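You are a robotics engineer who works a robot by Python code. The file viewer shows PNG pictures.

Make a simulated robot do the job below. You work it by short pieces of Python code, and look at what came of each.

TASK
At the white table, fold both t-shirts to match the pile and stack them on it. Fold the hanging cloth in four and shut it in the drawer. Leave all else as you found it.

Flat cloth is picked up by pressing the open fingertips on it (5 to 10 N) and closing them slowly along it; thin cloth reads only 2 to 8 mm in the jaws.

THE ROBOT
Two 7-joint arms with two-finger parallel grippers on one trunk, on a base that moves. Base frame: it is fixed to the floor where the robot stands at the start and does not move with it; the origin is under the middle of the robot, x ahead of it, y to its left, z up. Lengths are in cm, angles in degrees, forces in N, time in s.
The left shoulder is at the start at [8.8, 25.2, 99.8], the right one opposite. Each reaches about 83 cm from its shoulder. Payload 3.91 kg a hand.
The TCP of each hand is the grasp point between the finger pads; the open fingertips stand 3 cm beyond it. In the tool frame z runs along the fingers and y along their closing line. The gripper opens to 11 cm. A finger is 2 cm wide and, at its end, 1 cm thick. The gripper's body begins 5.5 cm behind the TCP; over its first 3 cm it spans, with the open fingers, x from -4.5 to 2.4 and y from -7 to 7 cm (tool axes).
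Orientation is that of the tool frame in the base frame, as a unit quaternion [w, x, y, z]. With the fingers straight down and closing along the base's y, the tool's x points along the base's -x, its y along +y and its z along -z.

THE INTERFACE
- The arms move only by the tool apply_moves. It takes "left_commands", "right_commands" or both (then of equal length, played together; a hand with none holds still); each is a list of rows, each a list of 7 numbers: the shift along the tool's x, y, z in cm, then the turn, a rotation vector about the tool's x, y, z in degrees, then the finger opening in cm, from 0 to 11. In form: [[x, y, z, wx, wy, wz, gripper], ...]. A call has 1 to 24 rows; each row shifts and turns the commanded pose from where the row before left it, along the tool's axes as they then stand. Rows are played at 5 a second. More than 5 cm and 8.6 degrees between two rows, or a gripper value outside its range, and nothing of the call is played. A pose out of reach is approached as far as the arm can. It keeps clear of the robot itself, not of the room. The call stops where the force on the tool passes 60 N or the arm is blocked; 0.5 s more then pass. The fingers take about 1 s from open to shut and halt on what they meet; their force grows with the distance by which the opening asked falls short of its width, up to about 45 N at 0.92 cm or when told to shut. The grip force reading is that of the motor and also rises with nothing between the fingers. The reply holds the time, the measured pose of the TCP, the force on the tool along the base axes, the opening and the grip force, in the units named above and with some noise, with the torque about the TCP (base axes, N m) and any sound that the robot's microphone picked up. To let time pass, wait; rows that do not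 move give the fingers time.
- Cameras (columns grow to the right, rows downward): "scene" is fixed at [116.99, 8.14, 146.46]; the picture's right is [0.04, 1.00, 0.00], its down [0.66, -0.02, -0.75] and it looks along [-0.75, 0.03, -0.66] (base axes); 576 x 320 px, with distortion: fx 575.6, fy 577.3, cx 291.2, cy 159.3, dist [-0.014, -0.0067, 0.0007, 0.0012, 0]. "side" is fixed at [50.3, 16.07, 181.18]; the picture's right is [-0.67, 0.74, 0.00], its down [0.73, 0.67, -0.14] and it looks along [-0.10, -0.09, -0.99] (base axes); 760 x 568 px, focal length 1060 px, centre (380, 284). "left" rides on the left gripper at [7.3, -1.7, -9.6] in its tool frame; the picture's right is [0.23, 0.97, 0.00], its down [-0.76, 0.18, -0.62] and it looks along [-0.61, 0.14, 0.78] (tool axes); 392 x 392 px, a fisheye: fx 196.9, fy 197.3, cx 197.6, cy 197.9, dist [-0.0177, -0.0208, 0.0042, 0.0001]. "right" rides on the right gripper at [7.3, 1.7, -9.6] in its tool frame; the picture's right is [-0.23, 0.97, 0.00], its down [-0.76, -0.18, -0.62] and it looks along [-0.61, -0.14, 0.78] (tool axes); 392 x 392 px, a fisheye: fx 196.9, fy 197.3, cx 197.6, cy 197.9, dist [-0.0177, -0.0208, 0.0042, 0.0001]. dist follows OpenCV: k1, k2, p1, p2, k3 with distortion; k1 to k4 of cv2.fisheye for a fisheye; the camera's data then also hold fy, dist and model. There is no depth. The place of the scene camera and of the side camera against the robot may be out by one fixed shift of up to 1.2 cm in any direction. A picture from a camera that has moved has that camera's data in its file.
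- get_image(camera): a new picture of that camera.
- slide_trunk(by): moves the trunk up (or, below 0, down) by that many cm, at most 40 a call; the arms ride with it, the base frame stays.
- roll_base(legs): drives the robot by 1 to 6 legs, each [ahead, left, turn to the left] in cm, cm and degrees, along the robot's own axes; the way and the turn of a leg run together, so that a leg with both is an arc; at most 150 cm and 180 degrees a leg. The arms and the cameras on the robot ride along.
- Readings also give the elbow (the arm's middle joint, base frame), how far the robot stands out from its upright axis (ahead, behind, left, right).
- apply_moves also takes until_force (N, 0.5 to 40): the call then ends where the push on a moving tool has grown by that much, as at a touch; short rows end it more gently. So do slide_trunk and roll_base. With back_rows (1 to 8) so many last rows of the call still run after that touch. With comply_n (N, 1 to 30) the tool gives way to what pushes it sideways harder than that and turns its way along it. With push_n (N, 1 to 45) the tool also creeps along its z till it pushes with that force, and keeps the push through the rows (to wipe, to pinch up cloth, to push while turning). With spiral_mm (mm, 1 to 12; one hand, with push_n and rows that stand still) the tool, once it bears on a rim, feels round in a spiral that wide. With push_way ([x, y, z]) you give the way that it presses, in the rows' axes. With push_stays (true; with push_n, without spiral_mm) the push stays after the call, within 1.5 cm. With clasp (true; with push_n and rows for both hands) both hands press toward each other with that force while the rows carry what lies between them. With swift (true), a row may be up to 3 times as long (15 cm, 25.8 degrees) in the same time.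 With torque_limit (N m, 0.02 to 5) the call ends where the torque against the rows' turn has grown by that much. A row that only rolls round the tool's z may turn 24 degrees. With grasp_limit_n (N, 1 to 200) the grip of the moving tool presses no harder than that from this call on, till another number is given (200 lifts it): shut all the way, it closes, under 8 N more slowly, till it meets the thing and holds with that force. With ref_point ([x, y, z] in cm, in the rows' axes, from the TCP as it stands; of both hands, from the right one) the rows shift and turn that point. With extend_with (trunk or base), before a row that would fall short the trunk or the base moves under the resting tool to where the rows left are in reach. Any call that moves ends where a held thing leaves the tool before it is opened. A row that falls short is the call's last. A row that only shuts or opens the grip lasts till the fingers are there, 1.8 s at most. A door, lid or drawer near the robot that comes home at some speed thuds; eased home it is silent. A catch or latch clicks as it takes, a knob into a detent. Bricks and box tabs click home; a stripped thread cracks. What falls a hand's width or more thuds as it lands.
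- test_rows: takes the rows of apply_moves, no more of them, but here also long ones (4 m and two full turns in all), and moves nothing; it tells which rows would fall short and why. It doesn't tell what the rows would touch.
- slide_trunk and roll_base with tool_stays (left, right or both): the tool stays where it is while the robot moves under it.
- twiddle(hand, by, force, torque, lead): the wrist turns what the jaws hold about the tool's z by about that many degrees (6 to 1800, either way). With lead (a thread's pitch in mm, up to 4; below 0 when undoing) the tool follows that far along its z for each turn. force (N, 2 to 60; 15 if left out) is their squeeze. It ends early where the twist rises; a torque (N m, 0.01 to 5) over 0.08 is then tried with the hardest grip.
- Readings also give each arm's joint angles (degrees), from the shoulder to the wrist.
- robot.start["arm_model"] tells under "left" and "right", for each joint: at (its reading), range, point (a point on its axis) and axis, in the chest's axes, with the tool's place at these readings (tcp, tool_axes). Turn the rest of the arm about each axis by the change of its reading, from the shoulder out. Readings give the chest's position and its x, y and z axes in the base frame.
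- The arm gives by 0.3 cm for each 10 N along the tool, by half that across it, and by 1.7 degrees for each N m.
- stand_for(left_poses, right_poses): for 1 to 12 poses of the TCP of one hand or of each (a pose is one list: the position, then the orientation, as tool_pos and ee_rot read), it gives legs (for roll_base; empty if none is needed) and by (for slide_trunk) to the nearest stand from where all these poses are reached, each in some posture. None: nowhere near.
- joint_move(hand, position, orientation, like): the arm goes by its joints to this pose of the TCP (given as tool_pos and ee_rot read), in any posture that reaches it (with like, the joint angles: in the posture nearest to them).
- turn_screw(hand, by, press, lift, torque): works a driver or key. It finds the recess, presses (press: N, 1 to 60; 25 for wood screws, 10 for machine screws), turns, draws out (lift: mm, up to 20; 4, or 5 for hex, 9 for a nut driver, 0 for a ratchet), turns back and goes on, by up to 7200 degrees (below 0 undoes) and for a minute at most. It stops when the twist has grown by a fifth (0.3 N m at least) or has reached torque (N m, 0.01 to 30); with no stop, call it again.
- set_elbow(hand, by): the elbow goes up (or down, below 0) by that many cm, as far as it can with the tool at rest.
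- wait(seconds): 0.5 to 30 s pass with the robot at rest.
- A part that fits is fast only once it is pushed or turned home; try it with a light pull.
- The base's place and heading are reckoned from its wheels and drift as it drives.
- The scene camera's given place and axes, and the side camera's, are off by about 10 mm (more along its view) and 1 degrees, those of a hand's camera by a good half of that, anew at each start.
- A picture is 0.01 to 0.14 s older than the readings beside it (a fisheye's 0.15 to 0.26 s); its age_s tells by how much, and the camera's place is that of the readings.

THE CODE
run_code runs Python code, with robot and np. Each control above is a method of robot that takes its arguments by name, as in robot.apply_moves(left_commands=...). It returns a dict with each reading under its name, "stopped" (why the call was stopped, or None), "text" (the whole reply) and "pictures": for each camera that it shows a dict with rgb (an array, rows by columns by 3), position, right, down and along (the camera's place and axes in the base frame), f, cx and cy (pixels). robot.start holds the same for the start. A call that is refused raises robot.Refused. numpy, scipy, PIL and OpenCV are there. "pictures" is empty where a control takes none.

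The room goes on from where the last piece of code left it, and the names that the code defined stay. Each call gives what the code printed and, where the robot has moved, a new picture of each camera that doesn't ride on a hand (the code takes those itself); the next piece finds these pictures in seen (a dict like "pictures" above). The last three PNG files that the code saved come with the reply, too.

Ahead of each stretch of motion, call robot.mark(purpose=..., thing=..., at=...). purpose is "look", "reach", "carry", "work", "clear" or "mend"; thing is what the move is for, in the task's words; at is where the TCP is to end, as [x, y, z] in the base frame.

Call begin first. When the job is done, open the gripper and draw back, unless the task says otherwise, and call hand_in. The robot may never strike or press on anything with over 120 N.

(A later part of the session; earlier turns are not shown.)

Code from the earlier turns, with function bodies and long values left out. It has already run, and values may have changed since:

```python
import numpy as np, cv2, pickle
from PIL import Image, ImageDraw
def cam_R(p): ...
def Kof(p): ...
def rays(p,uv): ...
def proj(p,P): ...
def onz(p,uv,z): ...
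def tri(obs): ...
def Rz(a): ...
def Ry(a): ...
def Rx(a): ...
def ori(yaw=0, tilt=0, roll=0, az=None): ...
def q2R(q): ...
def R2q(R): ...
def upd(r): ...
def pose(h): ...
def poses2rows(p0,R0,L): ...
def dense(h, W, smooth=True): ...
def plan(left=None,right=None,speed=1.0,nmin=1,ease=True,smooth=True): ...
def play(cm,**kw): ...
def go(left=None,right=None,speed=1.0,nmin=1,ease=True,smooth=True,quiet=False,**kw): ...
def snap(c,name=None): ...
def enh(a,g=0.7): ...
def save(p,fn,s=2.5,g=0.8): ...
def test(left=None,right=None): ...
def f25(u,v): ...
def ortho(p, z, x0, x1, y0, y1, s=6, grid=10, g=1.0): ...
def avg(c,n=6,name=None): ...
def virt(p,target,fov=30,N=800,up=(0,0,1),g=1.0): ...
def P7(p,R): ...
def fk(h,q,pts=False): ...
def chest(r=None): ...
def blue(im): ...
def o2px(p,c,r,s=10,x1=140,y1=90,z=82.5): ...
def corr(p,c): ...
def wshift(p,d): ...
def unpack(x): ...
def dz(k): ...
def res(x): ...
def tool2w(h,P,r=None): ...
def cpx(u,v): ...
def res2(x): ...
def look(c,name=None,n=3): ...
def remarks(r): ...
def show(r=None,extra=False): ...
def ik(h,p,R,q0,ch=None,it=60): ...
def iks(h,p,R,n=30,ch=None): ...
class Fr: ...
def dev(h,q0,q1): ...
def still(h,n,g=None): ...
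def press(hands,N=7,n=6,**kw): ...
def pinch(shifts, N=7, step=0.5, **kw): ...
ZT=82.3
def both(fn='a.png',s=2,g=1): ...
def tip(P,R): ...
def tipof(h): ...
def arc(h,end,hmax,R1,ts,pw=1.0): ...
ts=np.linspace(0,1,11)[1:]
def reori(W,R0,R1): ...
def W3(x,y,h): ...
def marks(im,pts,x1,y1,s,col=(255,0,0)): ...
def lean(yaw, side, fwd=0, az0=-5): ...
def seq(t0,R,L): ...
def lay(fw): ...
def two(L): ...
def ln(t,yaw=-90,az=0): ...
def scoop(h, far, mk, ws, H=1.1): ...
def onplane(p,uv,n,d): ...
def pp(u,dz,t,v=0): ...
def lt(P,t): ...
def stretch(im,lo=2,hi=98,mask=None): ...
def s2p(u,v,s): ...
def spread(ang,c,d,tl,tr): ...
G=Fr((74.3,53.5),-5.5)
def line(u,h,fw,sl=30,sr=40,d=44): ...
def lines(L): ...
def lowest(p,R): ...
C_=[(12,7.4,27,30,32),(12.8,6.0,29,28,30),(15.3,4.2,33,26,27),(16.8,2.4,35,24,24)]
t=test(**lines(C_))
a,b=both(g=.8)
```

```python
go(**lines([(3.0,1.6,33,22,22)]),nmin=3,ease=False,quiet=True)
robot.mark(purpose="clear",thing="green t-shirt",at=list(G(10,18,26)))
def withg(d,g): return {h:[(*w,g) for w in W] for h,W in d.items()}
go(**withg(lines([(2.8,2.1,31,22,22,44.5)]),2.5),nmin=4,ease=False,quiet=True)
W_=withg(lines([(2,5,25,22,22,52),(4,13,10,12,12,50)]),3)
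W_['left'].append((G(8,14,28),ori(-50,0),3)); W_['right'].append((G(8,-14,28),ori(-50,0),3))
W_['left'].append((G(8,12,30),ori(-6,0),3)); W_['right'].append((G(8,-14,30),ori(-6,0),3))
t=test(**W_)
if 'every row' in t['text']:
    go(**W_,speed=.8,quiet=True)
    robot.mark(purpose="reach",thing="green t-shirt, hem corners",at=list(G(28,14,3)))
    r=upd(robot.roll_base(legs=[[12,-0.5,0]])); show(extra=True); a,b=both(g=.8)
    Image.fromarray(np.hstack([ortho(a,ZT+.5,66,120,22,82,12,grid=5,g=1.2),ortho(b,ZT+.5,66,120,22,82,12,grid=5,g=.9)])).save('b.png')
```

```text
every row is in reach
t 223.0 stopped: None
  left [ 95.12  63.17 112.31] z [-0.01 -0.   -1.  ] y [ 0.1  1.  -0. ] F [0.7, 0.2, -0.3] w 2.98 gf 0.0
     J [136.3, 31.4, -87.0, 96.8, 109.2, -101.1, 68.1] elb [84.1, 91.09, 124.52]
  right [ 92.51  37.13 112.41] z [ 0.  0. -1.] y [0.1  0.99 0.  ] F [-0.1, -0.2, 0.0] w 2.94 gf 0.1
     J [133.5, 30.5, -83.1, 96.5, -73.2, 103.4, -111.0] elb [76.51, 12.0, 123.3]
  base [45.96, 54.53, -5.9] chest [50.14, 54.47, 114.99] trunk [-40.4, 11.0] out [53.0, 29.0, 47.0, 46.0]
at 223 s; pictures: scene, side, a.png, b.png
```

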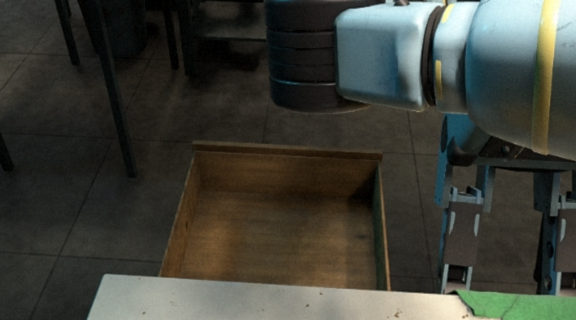

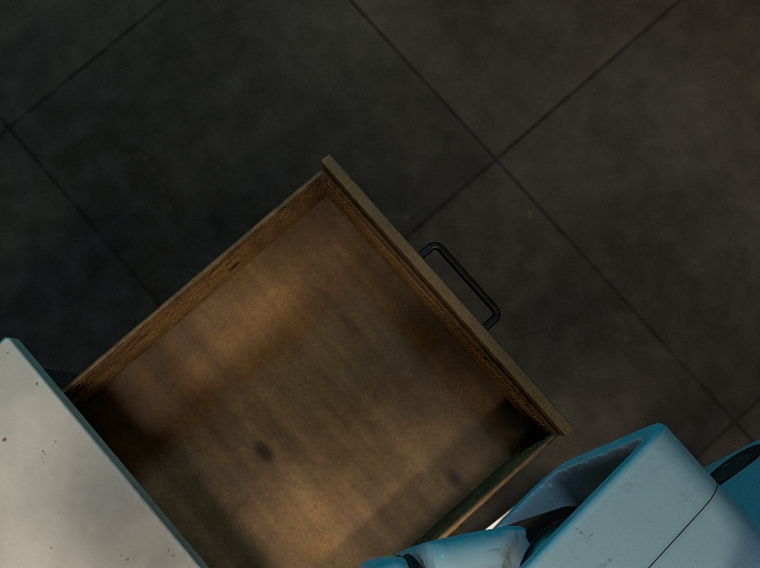

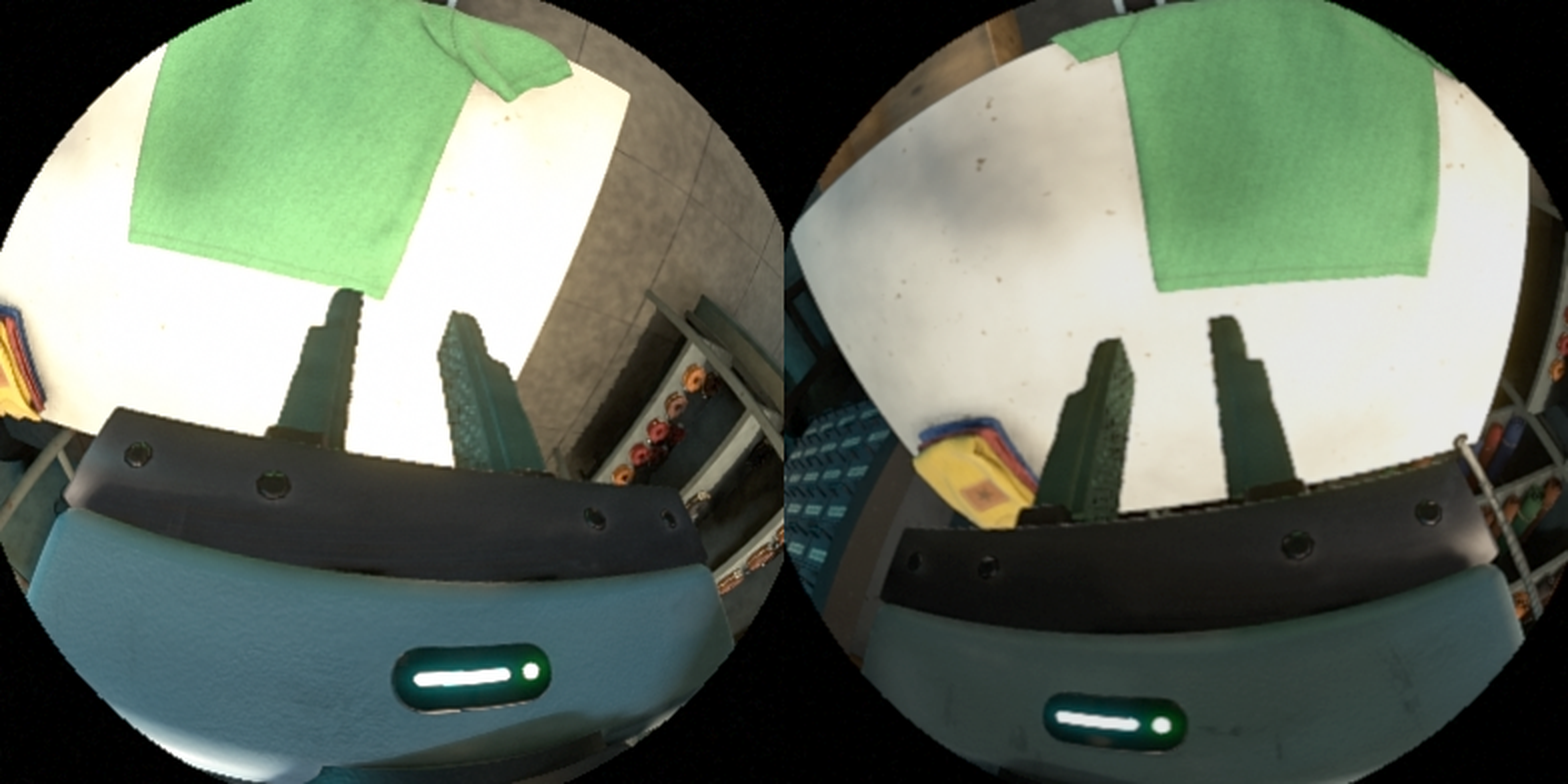

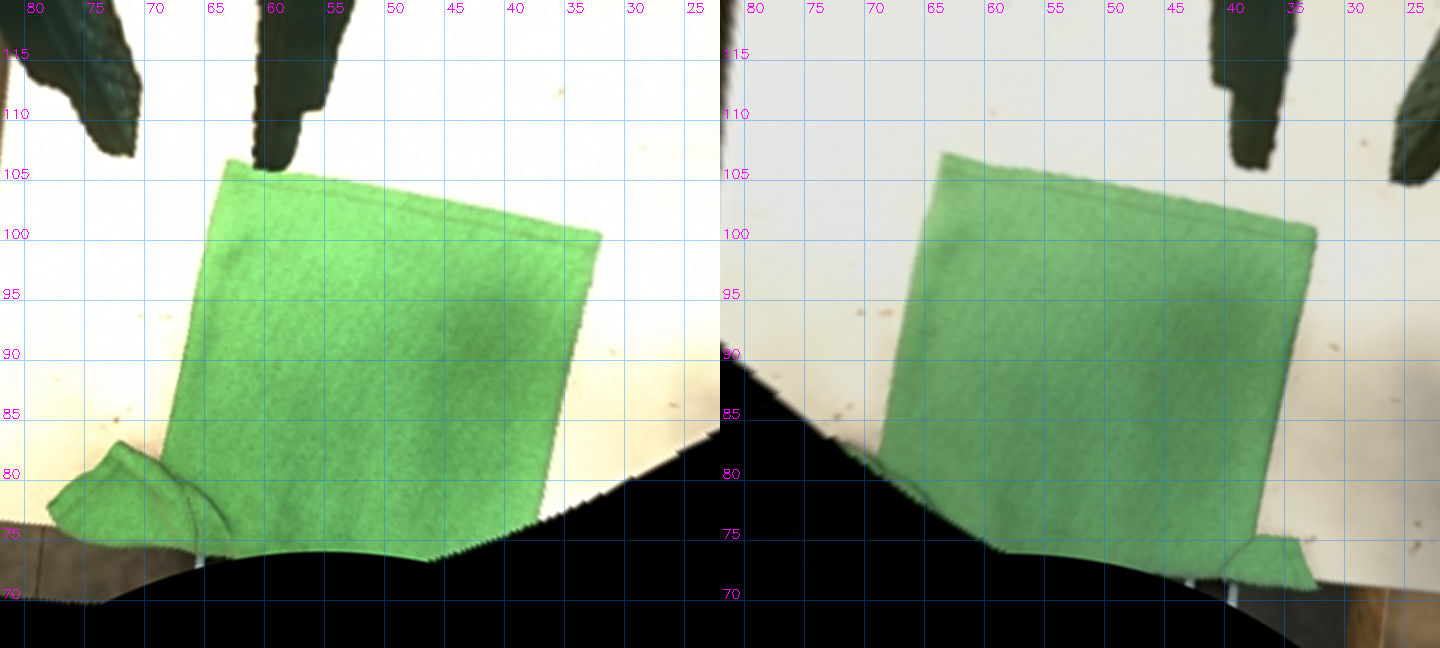

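```python
r=upd(robot.roll_base(legs=[[13,0.5,0]])); show(extra=True)
H0=Fr((103.9,47.7),-11.2); H1=Fr(G(45.5,0)[:2],-5.5)
def dragpose(F,h): return dict(left=[(F(-2.5,10,h),ori(F.az),8)],right=[(F(-2.5,-10,h),ori(F.az),8)])
def cat(*ds): return {h:sum([d[h] for d in ds],[]) for h in ('left','right')}
t=test(**cat(dragpose(H0,4),dragpose(H1,3)))
def foldplan(F,s,leanF=30,leanN=20):
    # F: hem centre, u away from robot; s=-1 right side, +1 left side. returns near(cuff), far(hem) waypoints
    az=F.az; R0=ori(az); Rc=ori(az-s*30); RF=ori(az,leanF,az=az+s*90); RN=ori(az+s*30,leanN,az=az+s*90)
    far=[(F(-3,s*13.8,10),R0),(F(-3,s*13.8,3),R0),(F(-3,s*8,7.5),ori(az,leanF/2,az=az+s*90)),(tip(F(-3,s*4.3,1.1),RF),RF)]
    near=[(F(-30.5,s*21,10),Rc),(F(-30.5,s*21,3),Rc),(F(-30.5,s*8,14),ori(az,leanN/2,az=az+s*90)),(tip(F(-30.5,-s*3,2),RN),RN)]
    return near,far
for s_ in (-1,1):
    n_,f_=foldplan(H1,s_)
    print('side',s_,'far hand right:',end=' '); test(left=n_,right=f_)
    print('side',s_,'far hand left:',end=' '); test(left=f_,right=n_)
```

```text
t 224.9 stopped: None
  left [107.98  62.08 112.27] z [-0.01 -0.   -1.  ] y [ 0.1   0.99 -0.  ] F [0.8, 0.3, -0.2] w 2.98 gf 0.0
     J [136.3, 31.4, -87.0, 96.8, 109.2, -101.1, 68.1] elb [97.1, 90.11, 124.5]
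  right [105.3   36.07 112.4 ] z [ 0.  0. -1.] y [0.11 0.99 0.  ] F [-0.2, 0.1, -0.1] w 2.94 gf 0.0
     J [133.5, 30.5, -83.1, 96.5, -73.2, 103.4, -111.0] elb [89.09, 11.0, 123.29]
  base [58.51, 54.06, -5.9] chest [63.01, 53.56, 115.01] trunk [-40.4, 11.0] out [53.0, 29.0, 47.0, 46.0]
every row is in reach
side -1 far hand right: left hand would fall short: row 1, 2 (row 1: the arm would meet the robot's body; short by 4.7 cm and 3.0 degrees; another posture of the arm reaches the last pose; with extend_with the robot looks for a place from which the rows are in reach)
side -1 far hand left: left hand would fall short: row 1, 2, 3 (row 1: the arm would meet the robot's body; short by 2.9 cm and 0.0 degrees; another posture of the arm reaches the last pose; with extend_with the robot looks for a place from which the rows are in reach)
side 1 far hand right: left hand would fall short: row 1, 2 (row 1: joint 4 at its end (1 is at the shoulder); short by 1.7 cm and 2.0 degrees; another posture of the arm reaches the last pose; with extend_with the robot looks for a place from which the rows are in reach)
right hand would fall short: row 1, 2, 3 (row 1: the arm would meet the robot's body; short by 5.6 cm and 0.0 degrees; another posture of the arm reaches the last pose; with extend_with the robot looks for a place from which the rows are in reach)
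side 1 far hand left: right hand would fall short: row 1, 2 (row 1: the arm would meet the robot's body; short by 7.4 cm and 5.0 degrees; another posture of the arm reaches the last pose; with extend_with the robot looks for a place from which the rows are in reach)
at 225 s; pictures: scene, side
```

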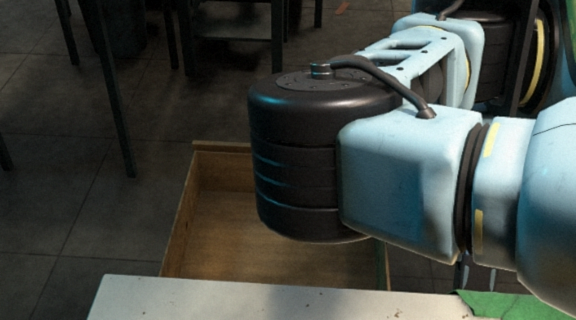

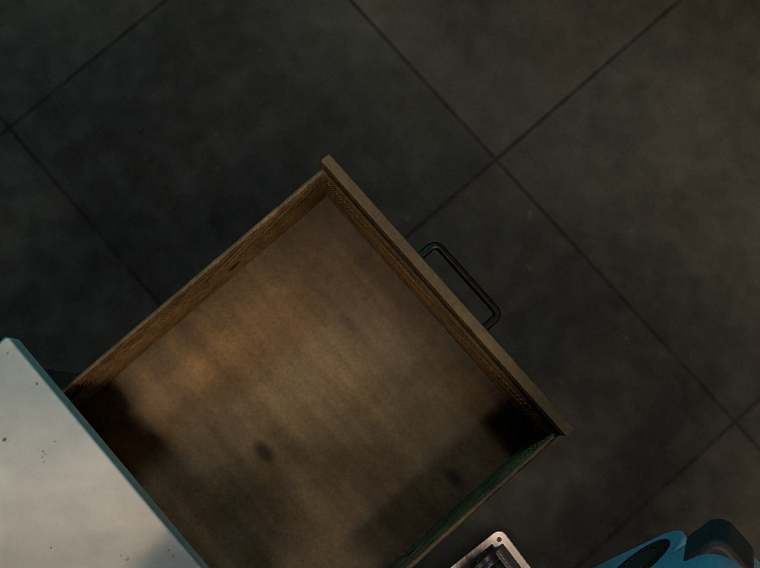

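```python
def dragpose(F,h): return dict(left=[(F(-4,9.5,h),ori(F.az),8)],right=[(F(-4,-9.5,h),ori(F.az),8)])
Hs=[Fr((110,49.5),-11),Fr((116,49),-16),Fr((120.3,45.5),-23)]
t=test(**cat(dragpose(H0,4),*[dragpose(F,3) for F in Hs]))
if 'every row' in t['text']:
    go(**dragpose(H0,3.9),quiet=True); press(['left','right'],4,7)
    hz={h:pose(h)[0][2]-ZT for h in ('left','right')}; print(hz)
    robot.mark(purpose="work",thing="green t-shirt, slide it onto the table",at=list(Hs[-1](-4,9.5,3)))
    W_={h:[dragpose(F,hz[h])[h][0] for F in Hs] for h in hz}
    go(**W_,speed=.3,push_n=4); a,b=both(g=.8)
```

```text
every row is in reach
t 228.5 stopped: None
  left [101.88  57.78  85.25] z [-0.  0. -1.] y [0.2  0.98 0.  ] F [1.1, 0.5, 1.5] w 8.0 gf 0.0
  right [98.17 39.16 85.45] z [ 0. -0. -1.] y [0.2  0.98 0.  ] F [0.1, -0.7, 5.6] w 7.97 gf 0.1
  >> ["left joints allow a turn about the tool's z of: [250.0, -90.0]", "right joints allow a turn about the tool's z of: [270.0, -80.0]"]
{'left': np.float64(2.950000000000003), 'right': np.float64(3.1500000000000057)}
t 232.0 stopped: None
  left [120.28  55.88  85.14] z [-0.   -0.01 -1.  ] y [ 0.39  0.92 -0.01] F [-0.3, 1.0, 4.5] w 8.0 gf 0.1
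  right [112.87  38.39  85.48] z [-0.  0. -1.] y [0.39 0.92 0.  ] F [-0.5, 1.3, 3.3] w 7.97 gf 0.0
  >> ["left joints allow a turn about the tool's z of: [200.0, -140.0]", "right joints allow a turn about the tool's z of: [280.0, -60.0]"]
at 232 s; pictures: scene, side, a.png
```

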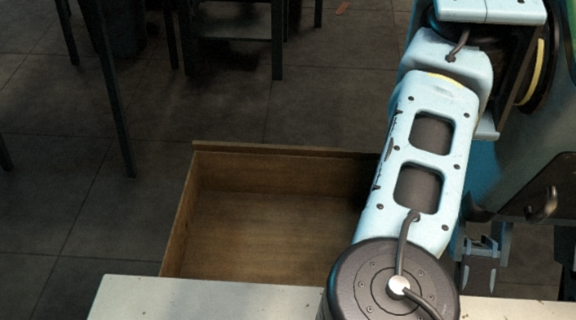

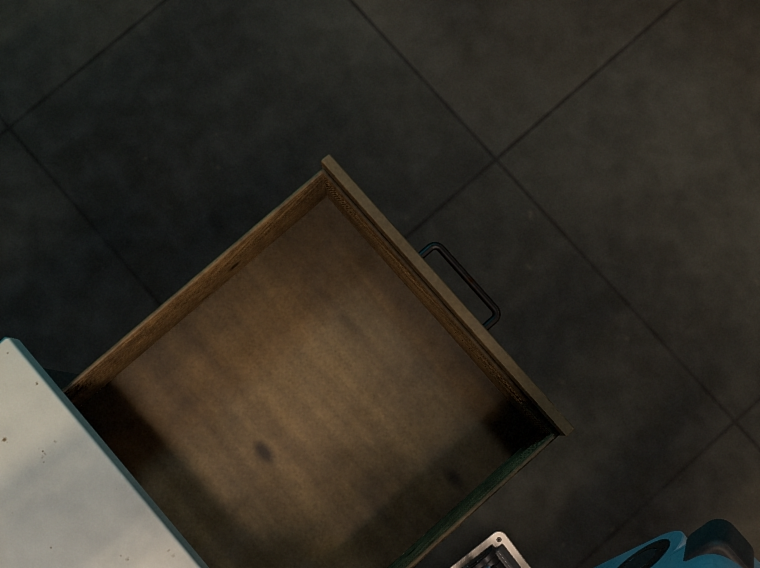

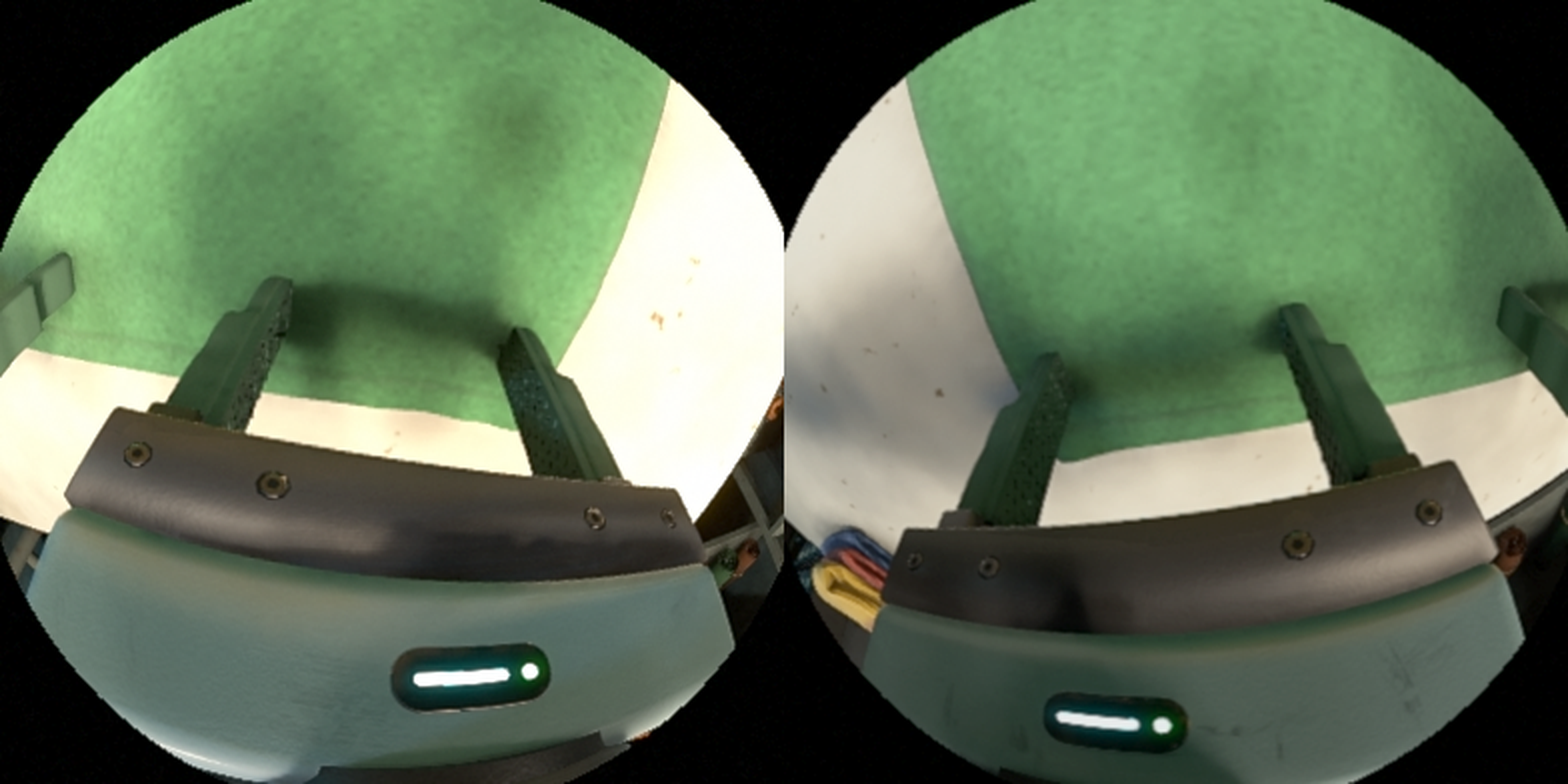

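```python
robot.mark(purpose="reach",thing="green t-shirt, right sleeve and hem corner",at=[86,38,86])
pl,Rl=pose('left'); pr,Rr=pose('right')
WL=[(pl+[-1,0,6],Rl,6),((100,58,108),ori(-30,-3),3),((91,56,109),ori(-40,-6,az=-20),3)]
WR=[(pr+[0,0,6],Rr,6),((111,33,98),ori(-23),3),((108,28,106),ori(-23),3)]
t=test(left=WL,right=WR)
if 'every row' in t['text']:
    go(left=WL,right=WR); a,b=both(g=.8)
    Image.fromarray(np.hstack([ortho(a,ZT+.3,70,132,22,88,12,grid=5,g=1.2),ortho(b,ZT+.3,70,132,22,88,12,grid=5,g=.9)])).save('b.png')
```

```text
every row is in reach
t 234.5 stopped: None
  left [ 90.91  55.91 108.7 ] z [-0.09  0.04 -0.99] y [ 0.64  0.76 -0.03] F [0.6, 0.5, 0.1] w 3.1 gf 0.1
  right [108.03  27.92 105.78] z [-0. -0. -1.] y [ 0.39  0.92 -0.  ] F [-0.2, -0.1, 0.0] w 3.07 gf 0.0
  >> ["left joints allow a turn about the tool's z of: [240.0, -120.0]", "right joints allow a turn about the tool's z of: [280.0, -60.0]"]
at 235 s; pictures: scene, side, a.png, b.png
```

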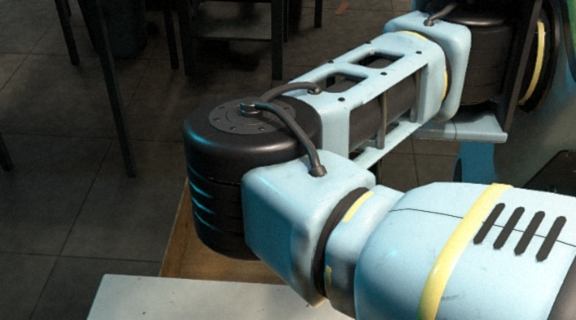

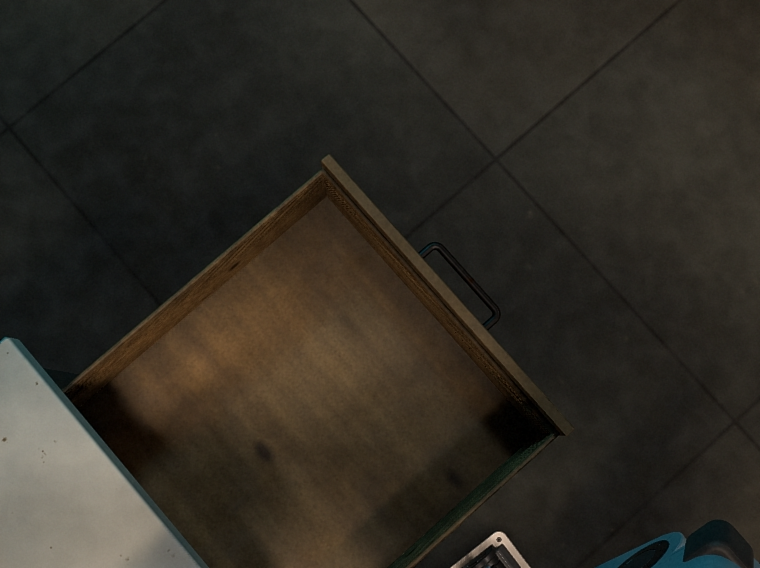

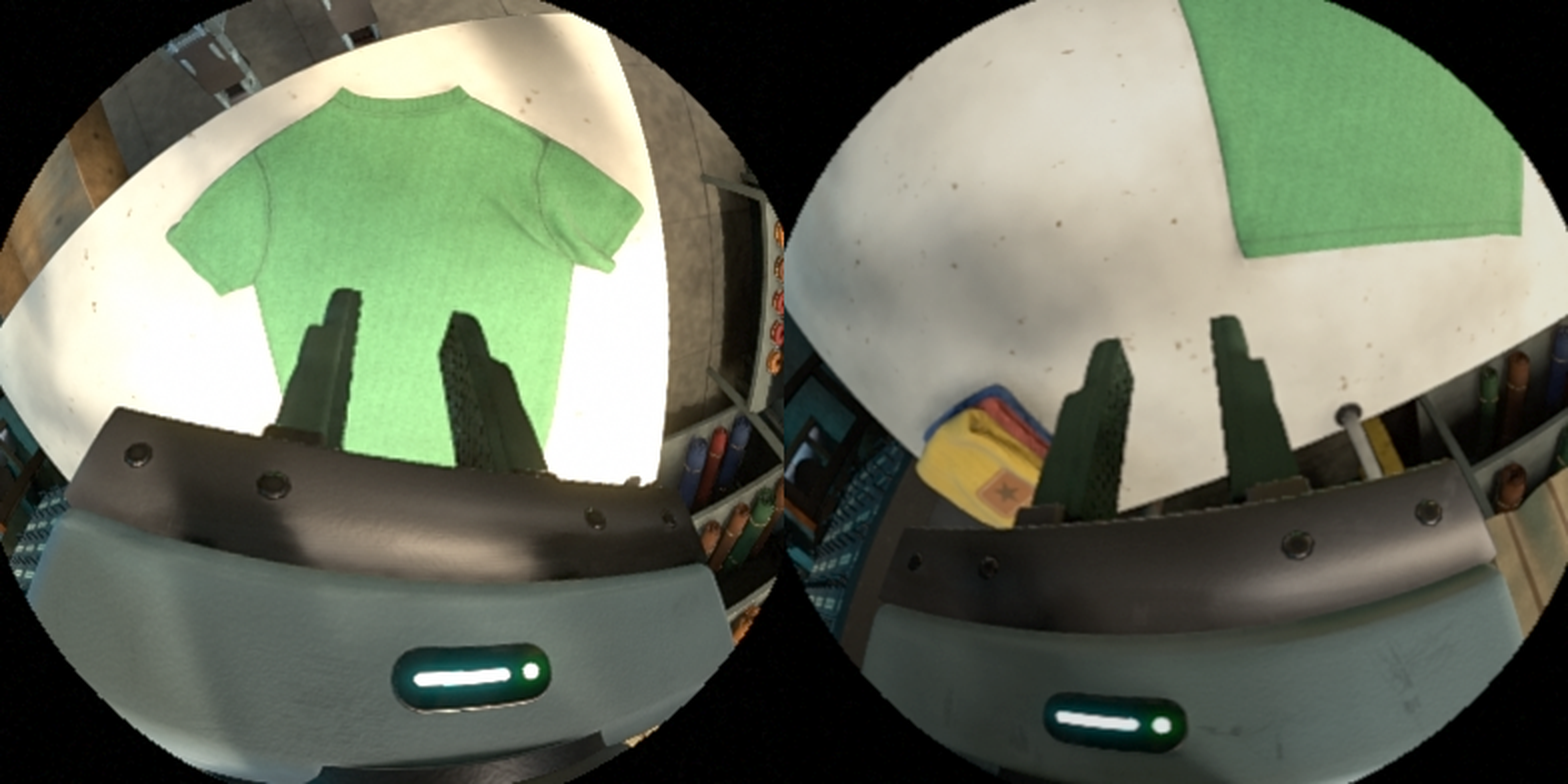

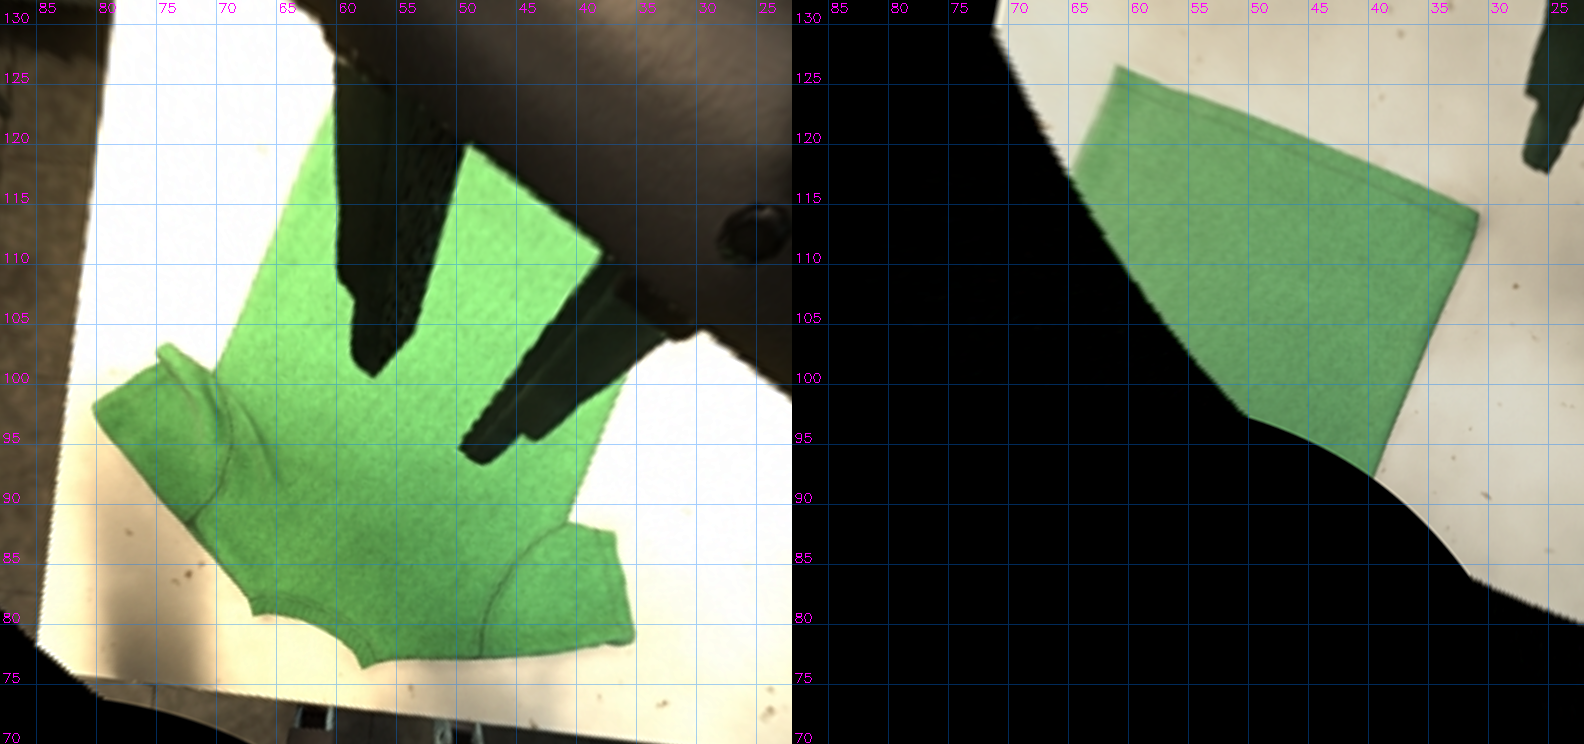

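```python
H1=Fr((120.35,45.85),-22.2); OL=np.array([-.6,-.3,0]); az=H1.az
def mkfold(lf,lnr):
    RF=ori(az,lf,az=az-90); RN=ori(az-30,lnr,az=az-90)
    near=[(W3(82.2,38.1,10),ori(10.5),3),(W3(82.2,38.1,3),ori(10.5)),(H1(-32.7,-9,14)+OL,ori(az,lnr/2,az=az-90)),(tip(H1(-32.7,1.4,1.5)+OL,RN),RN)]
    far=[(H1(-2.8,-14.25,10),ori(az),2.8),(H1(-2.8,-14.25,3),ori(az)),(H1(-2.8,-9,7),ori(az,lf/2,az=az-90)),(tip(H1(-2.8,-6.7,1.1),RF),RF)]
    return near,far
for lf in (40,30,20):
    n_,f_=mkfold(lf,30); print(lf,end=' '); test(left=n_,right=f_)
```

```text
40 right hand would fall short: row 4 (row 4: the arm would meet the robot's body; short by 1.0 cm and 4.0 degrees; the last pose is in reach with the trunk moved by -10.0 cm; with extend_with the robot looks for a place from which the rows are in reach)
30 every row is in reach
20 every row is in reach
at 235 s; pictures: scene, side
```

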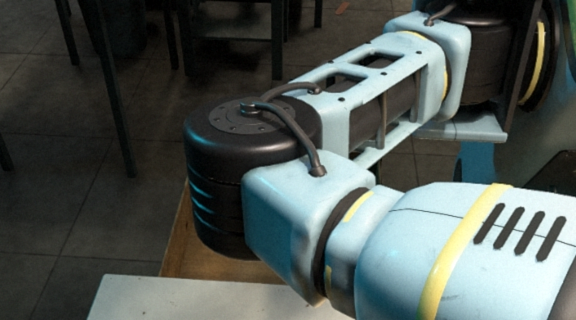

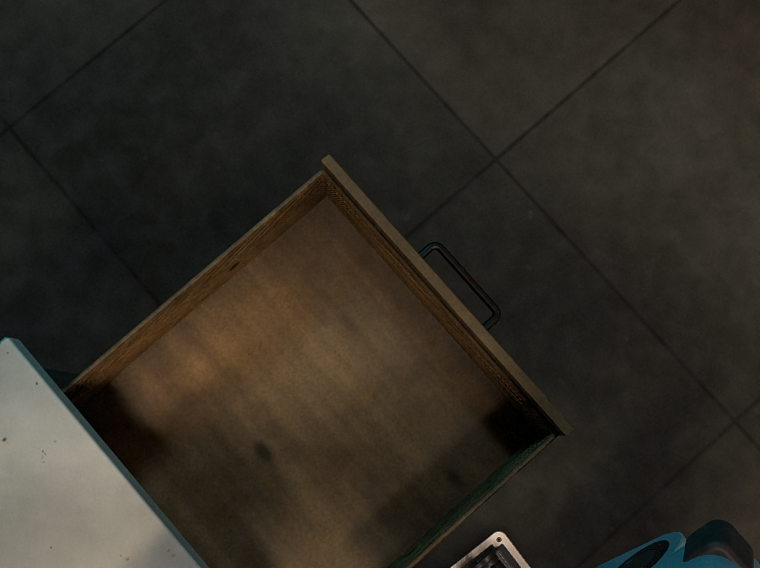

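```python
n_,f_=mkfold(30,30)
go(left=n_[:1],right=f_[:1]); a,b=look('left'),look('right')
Image.fromarray(np.hstack([marks(ortho(a,ZT+.2,70,98,26,56,22,grid=5,g=.9),[pose('left')[0]],98,56,22),marks(ortho(b,ZT+.2,98,126,22,52,22,grid=5,g=.9),[pose('right')[0]],126,52,22)])).save('b.png')
```

```text
t 236.9 stopped: None
  left [82.21 38.03 92.32] z [-0.  0. -1.] y [-0.18  0.98  0.  ] F [0.6, 0.4, 0.1] w 3.1 gf 0.1
  right [112.39  33.8   92.32] z [-0.   -0.01 -1.  ] y [ 0.38  0.92 -0.01] F [-0.1, -0.1, 0.2] w 2.76 gf 0.1
  >> ["left joints allow a turn about the tool's z of: [300.0, -30.0]", "right joints allow a turn about the tool's z of: [280.0, -60.0]"]
at 237 s; pictures: scene, side, b.png
```

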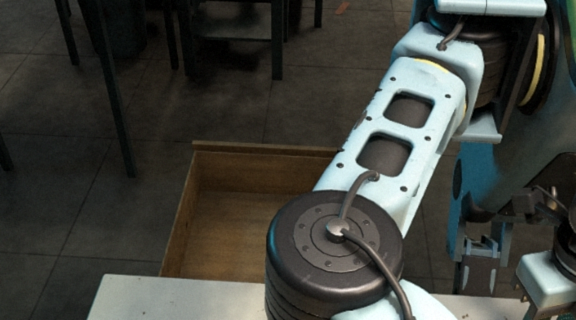

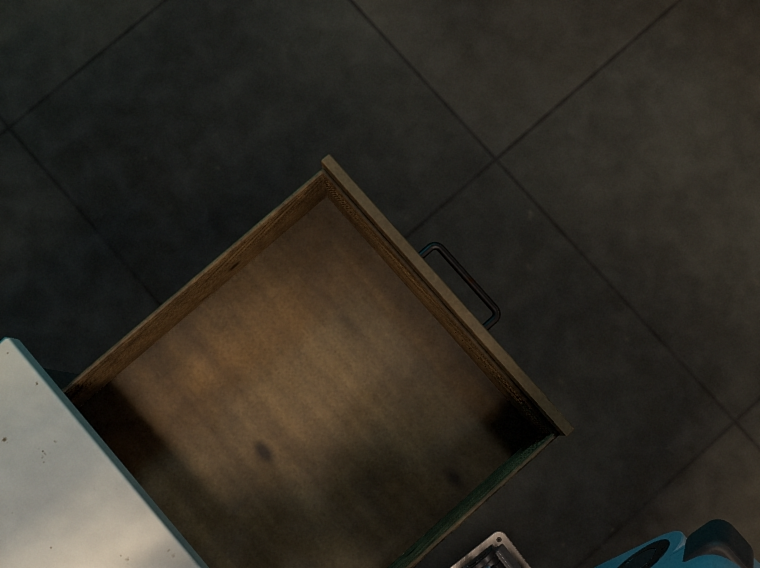

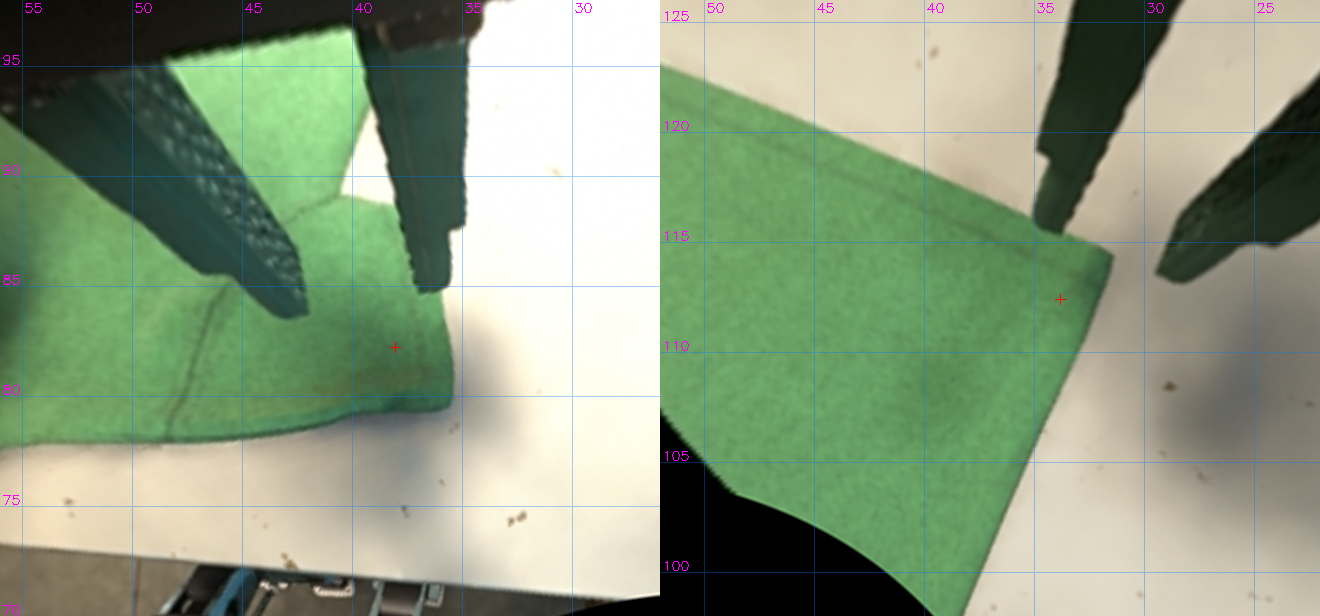

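```python
go(left=[(W3(82.9,37.9,4.0),ori(9),3.0)],right=[(W3(112.55,34.3,4.0),ori(az),2.8)],speed=.6,quiet=True)
press(['left','right'],7,7)
robot.mark(purpose="work",thing="green t-shirt, fold the right side in",at=list(H1(-32.7,1.4,4)))
pinch({'left':Rz(9)[:,1]*1.3,'right':H1.v*1.2},step=.4)
a,b=both(g=.8)
```

```text
t 240.1 stopped: None
  left [82.87 37.83 85.23] z [ 0.  0. -1.] y [-0.16  0.99  0.  ] F [1.5, 0.2, 8.3] w 2.79 gf 0.8
  right [112.57  34.31  85.45] z [ 0.01  0.01 -1.  ] y [0.38 0.93 0.01] F [-0.7, -1.2, 6.7] w 2.76 gf 0.0
  >> ["left joints allow a turn about the tool's z of: [270.0, -40.0]", "right joints allow a turn about the tool's z of: [280.0, -60.0]"]
t 242.3 stopped: None
  left [82.67 39.05 85.24] z [-0.   -0.01 -1.  ] y [-0.16  0.99 -0.01] F [0.5, -1.6, 6.8] w 0.31 gf 45.0
  right [113.04  35.39  85.47] z [ 0.01 -0.   -1.  ] y [0.37 0.93 0.  ] F [-1.2, -1.7, 6.6] w 0.37 gf 32.7
  >> ["left joints allow a turn about the tool's z of: [300.0, -40.0]", "right joints allow a turn about the tool's z of: [280.0, -60.0]"]
at 242 s; pictures: scene, side, a.png
```

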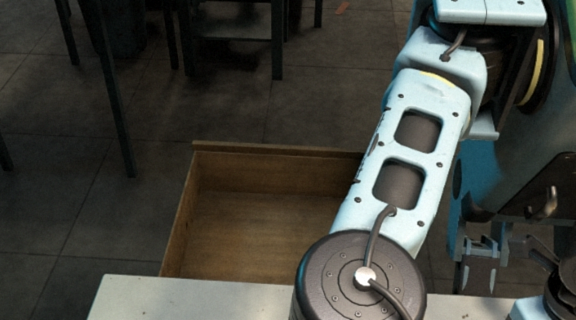

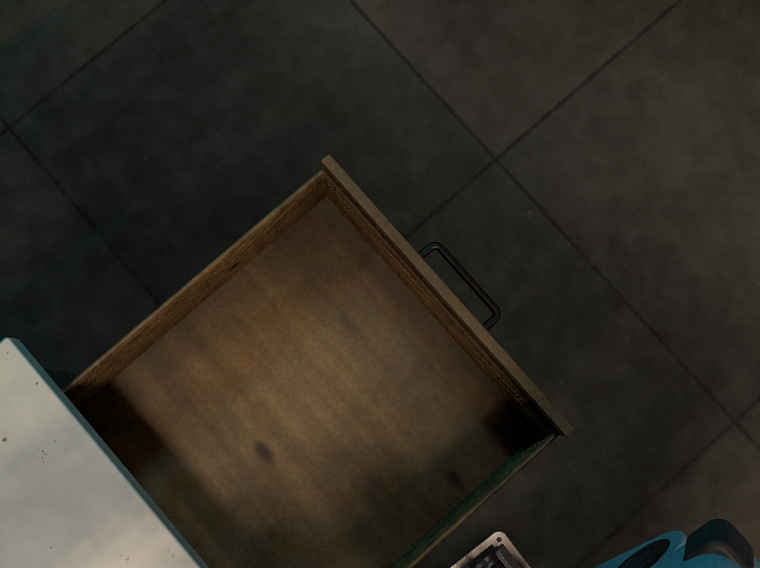

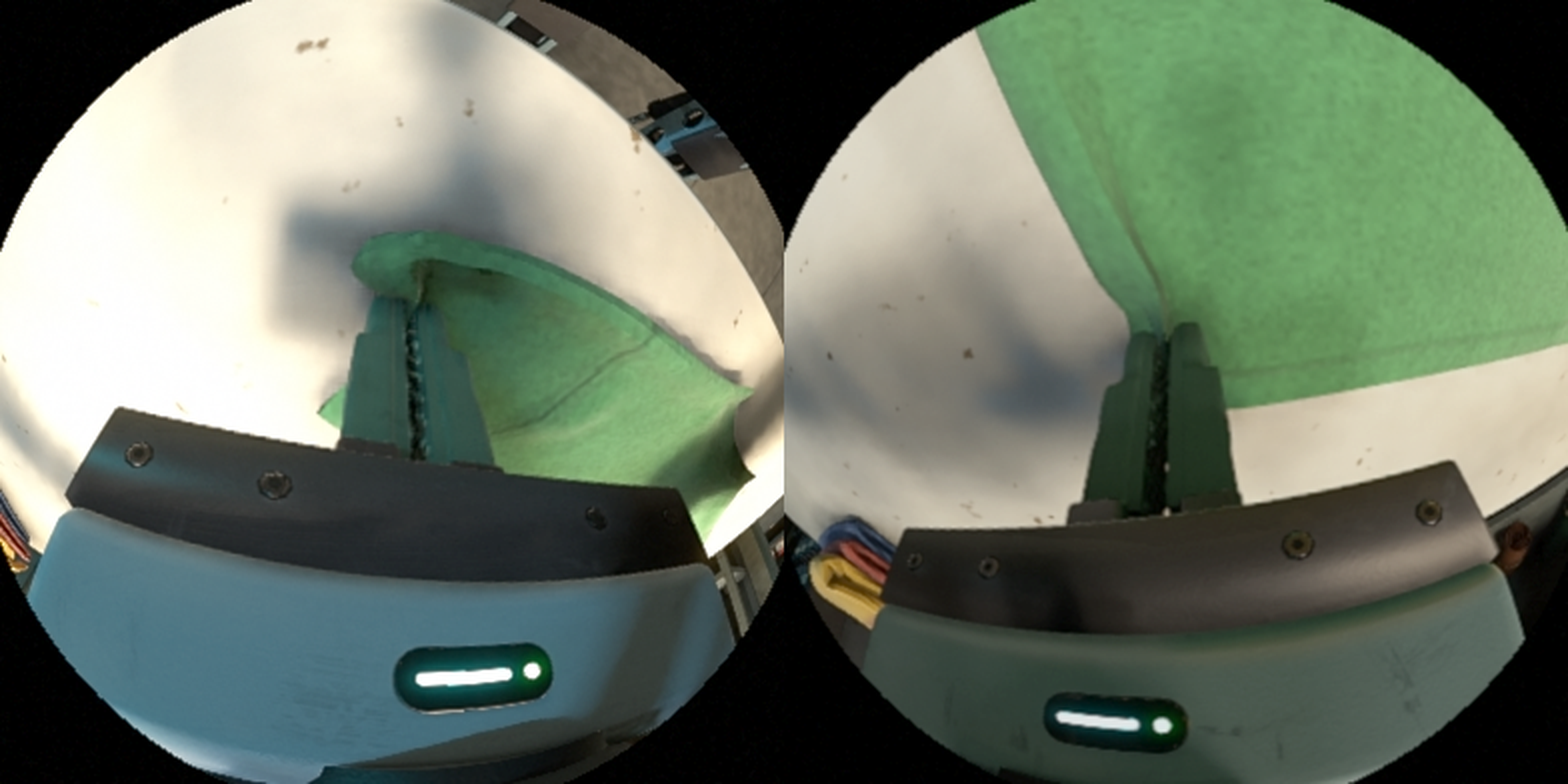

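```python
WL=arc('left',H1(-32.7,1.0,1.7),9.4,ori(az-30,30,az=az-90),ts,pw=.85); WR=arc('right',H1(-2.8,-6.1,1.2),3.8,ori(az,31,az=az-90),ts,pw=.85)
t=test(left=WL,right=WR)
if 'every row' in t['text']:
    go(left=WL,right=WR,speed=.45); a,b=both(g=.8)
def sview(p,F,z,u0,u1,v0,v1,s=14,grid=5,g=.9):
    # top view in the frame F: up = +u, left = +v
    q=dict(p); M=Rz(-F.az); q['position']=M@(np.array(p['position'])-[*F.o[:2],0])
    for k in('right','down','along'): q[k]=M@np.array(p[k])
    return ortho(q,z,u0,u1,v0,v1,s,grid,g)
Image.fromarray(np.hstack([sview(a,H1,ZT+.5,-48,4,-20,25),sview(b,H1,ZT+.5,-48,4,-20,25)])).save('b.png')
```

```text
every row is in reach
t 246.5 stopped: None
  left [91.   60.62 86.36] z [-0.18 -0.46 -0.87] y [ 0.75  0.51 -0.43] F [0.7, -0.8, -0.1] w 0.28 gf 44.9
  right [115.95  42.69  85.87] z [-0.19 -0.48 -0.86] y [ 0.32  0.79 -0.52] F [-1.5, 0.7, 1.8] w 0.37 gf 31.8
  >> ["left joints allow a turn about the tool's z of: [200.0, -140.0]", "right joints allow a turn about the tool's z of: [290.0, -50.0]"]
at 247 s; pictures: scene, side, a.png, b.png
```

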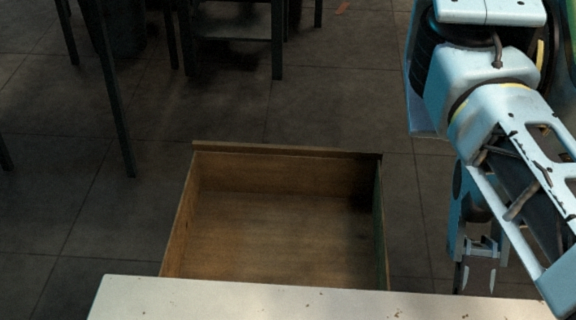

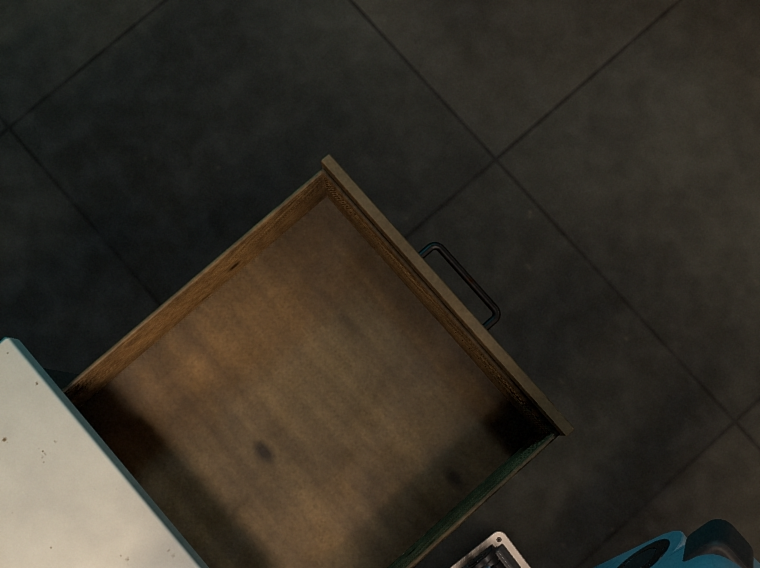

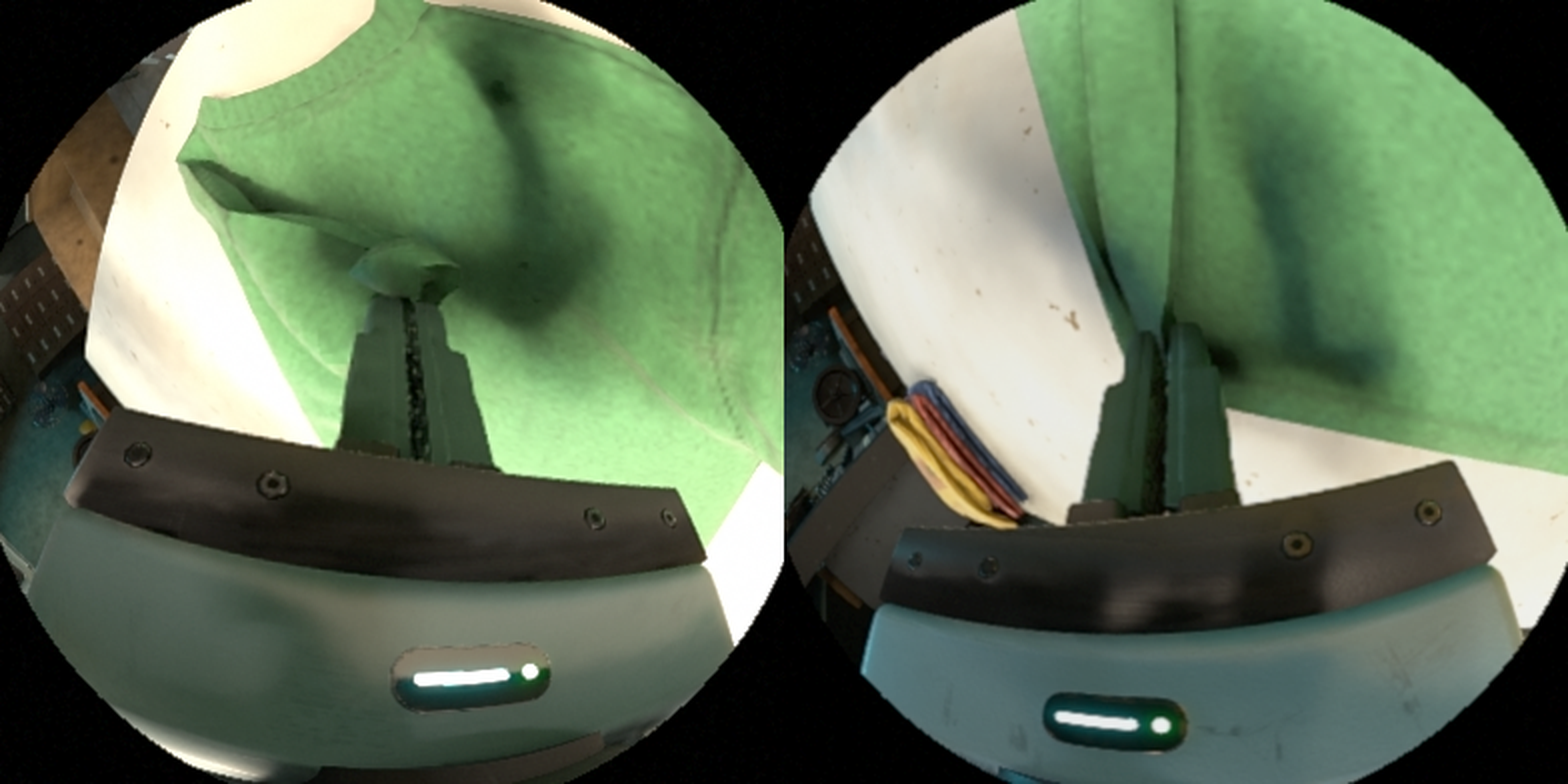

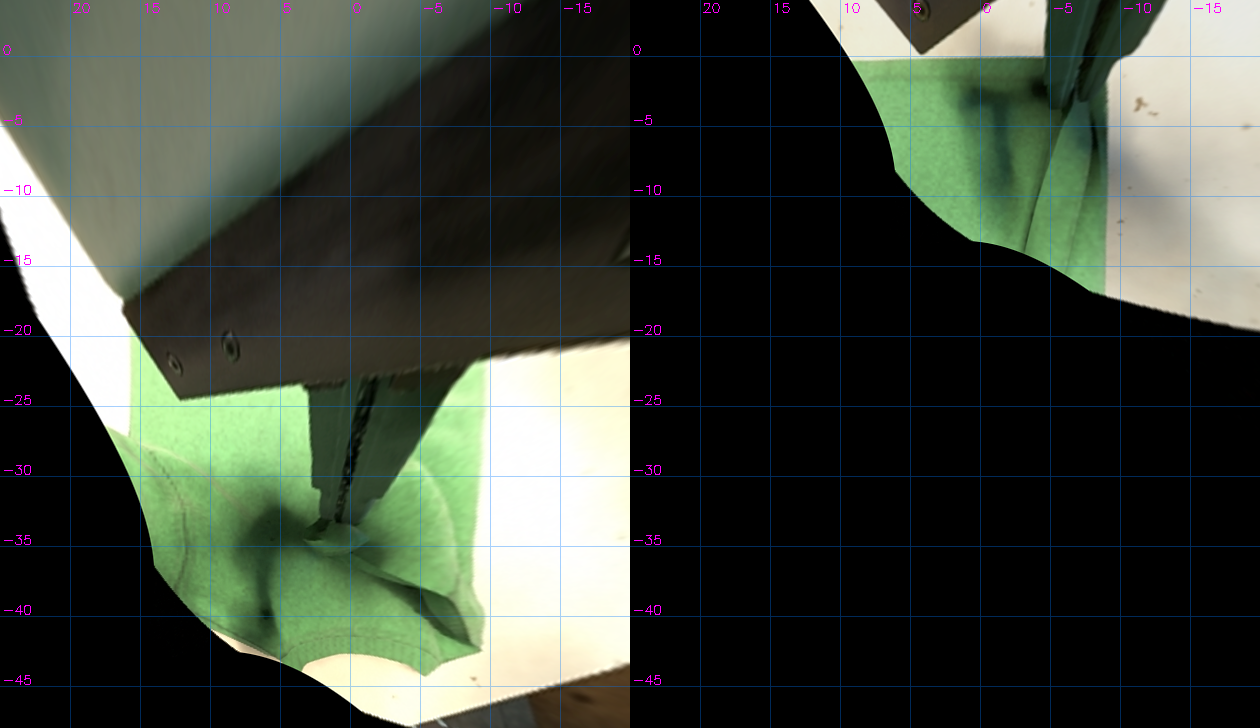

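```python
pl,Rl=pose('left'); pr,Rr=pose('right'); v=H1.v; U=np.array([0,0,1.])
WL=[(pl+v*.3,Rl,0),(pl+v*.6+U*.7,Rl,2.4),(pl+v*3+U*2.5,Rl,2.6),(H1(-31,13,16),ori(az-30,5,az=az-90),3),(H1(-31,14,22),ori(az-30),3)]
WR=[(pr+v*1.3+U*.2,Rr,0),(pr+v*1.8+U*.9,ori(az,27,az=az-90),2.4),(tip(H1(-2.8,-1,2.8),ori(az,15,az=az-90)),ori(az,15,az=az-90),2.6),(H1(-8,-2,15),ori(az),3),(H1(-14,-3,24),ori(az),3)]
t=test(left=WL,right=WR)
if 'every row' in t['text']:
    go(left=WL[:1],right=WR[:1],nmin=2,ease=False,quiet=True)
    robot.mark(purpose="clear",thing="green t-shirt",at=list(H1(-31,14,22)))
    go(left=WL[1:2],right=WR[1:2],nmin=4,ease=False,quiet=True); go(left=WL[2:],right=WR[2:],speed=.7); a,b=both(g=.8)
    Image.fromarray(np.hstack([sview(a,H1,ZT+.4,-48,4,-15,30,g=1.2),sview(b,H1,ZT+.4,-48,4,-15,30)])).save('b.png')
```

```text
right hand would fall short: row 1 (row 1: the arm would meet the robot's body; short by 0.5 cm and 0.0 degrees; another posture of the arm reaches the last pose; with extend_with the robot looks for a place from which the rows are in reach)
at 247 s; pictures: scene, side
```

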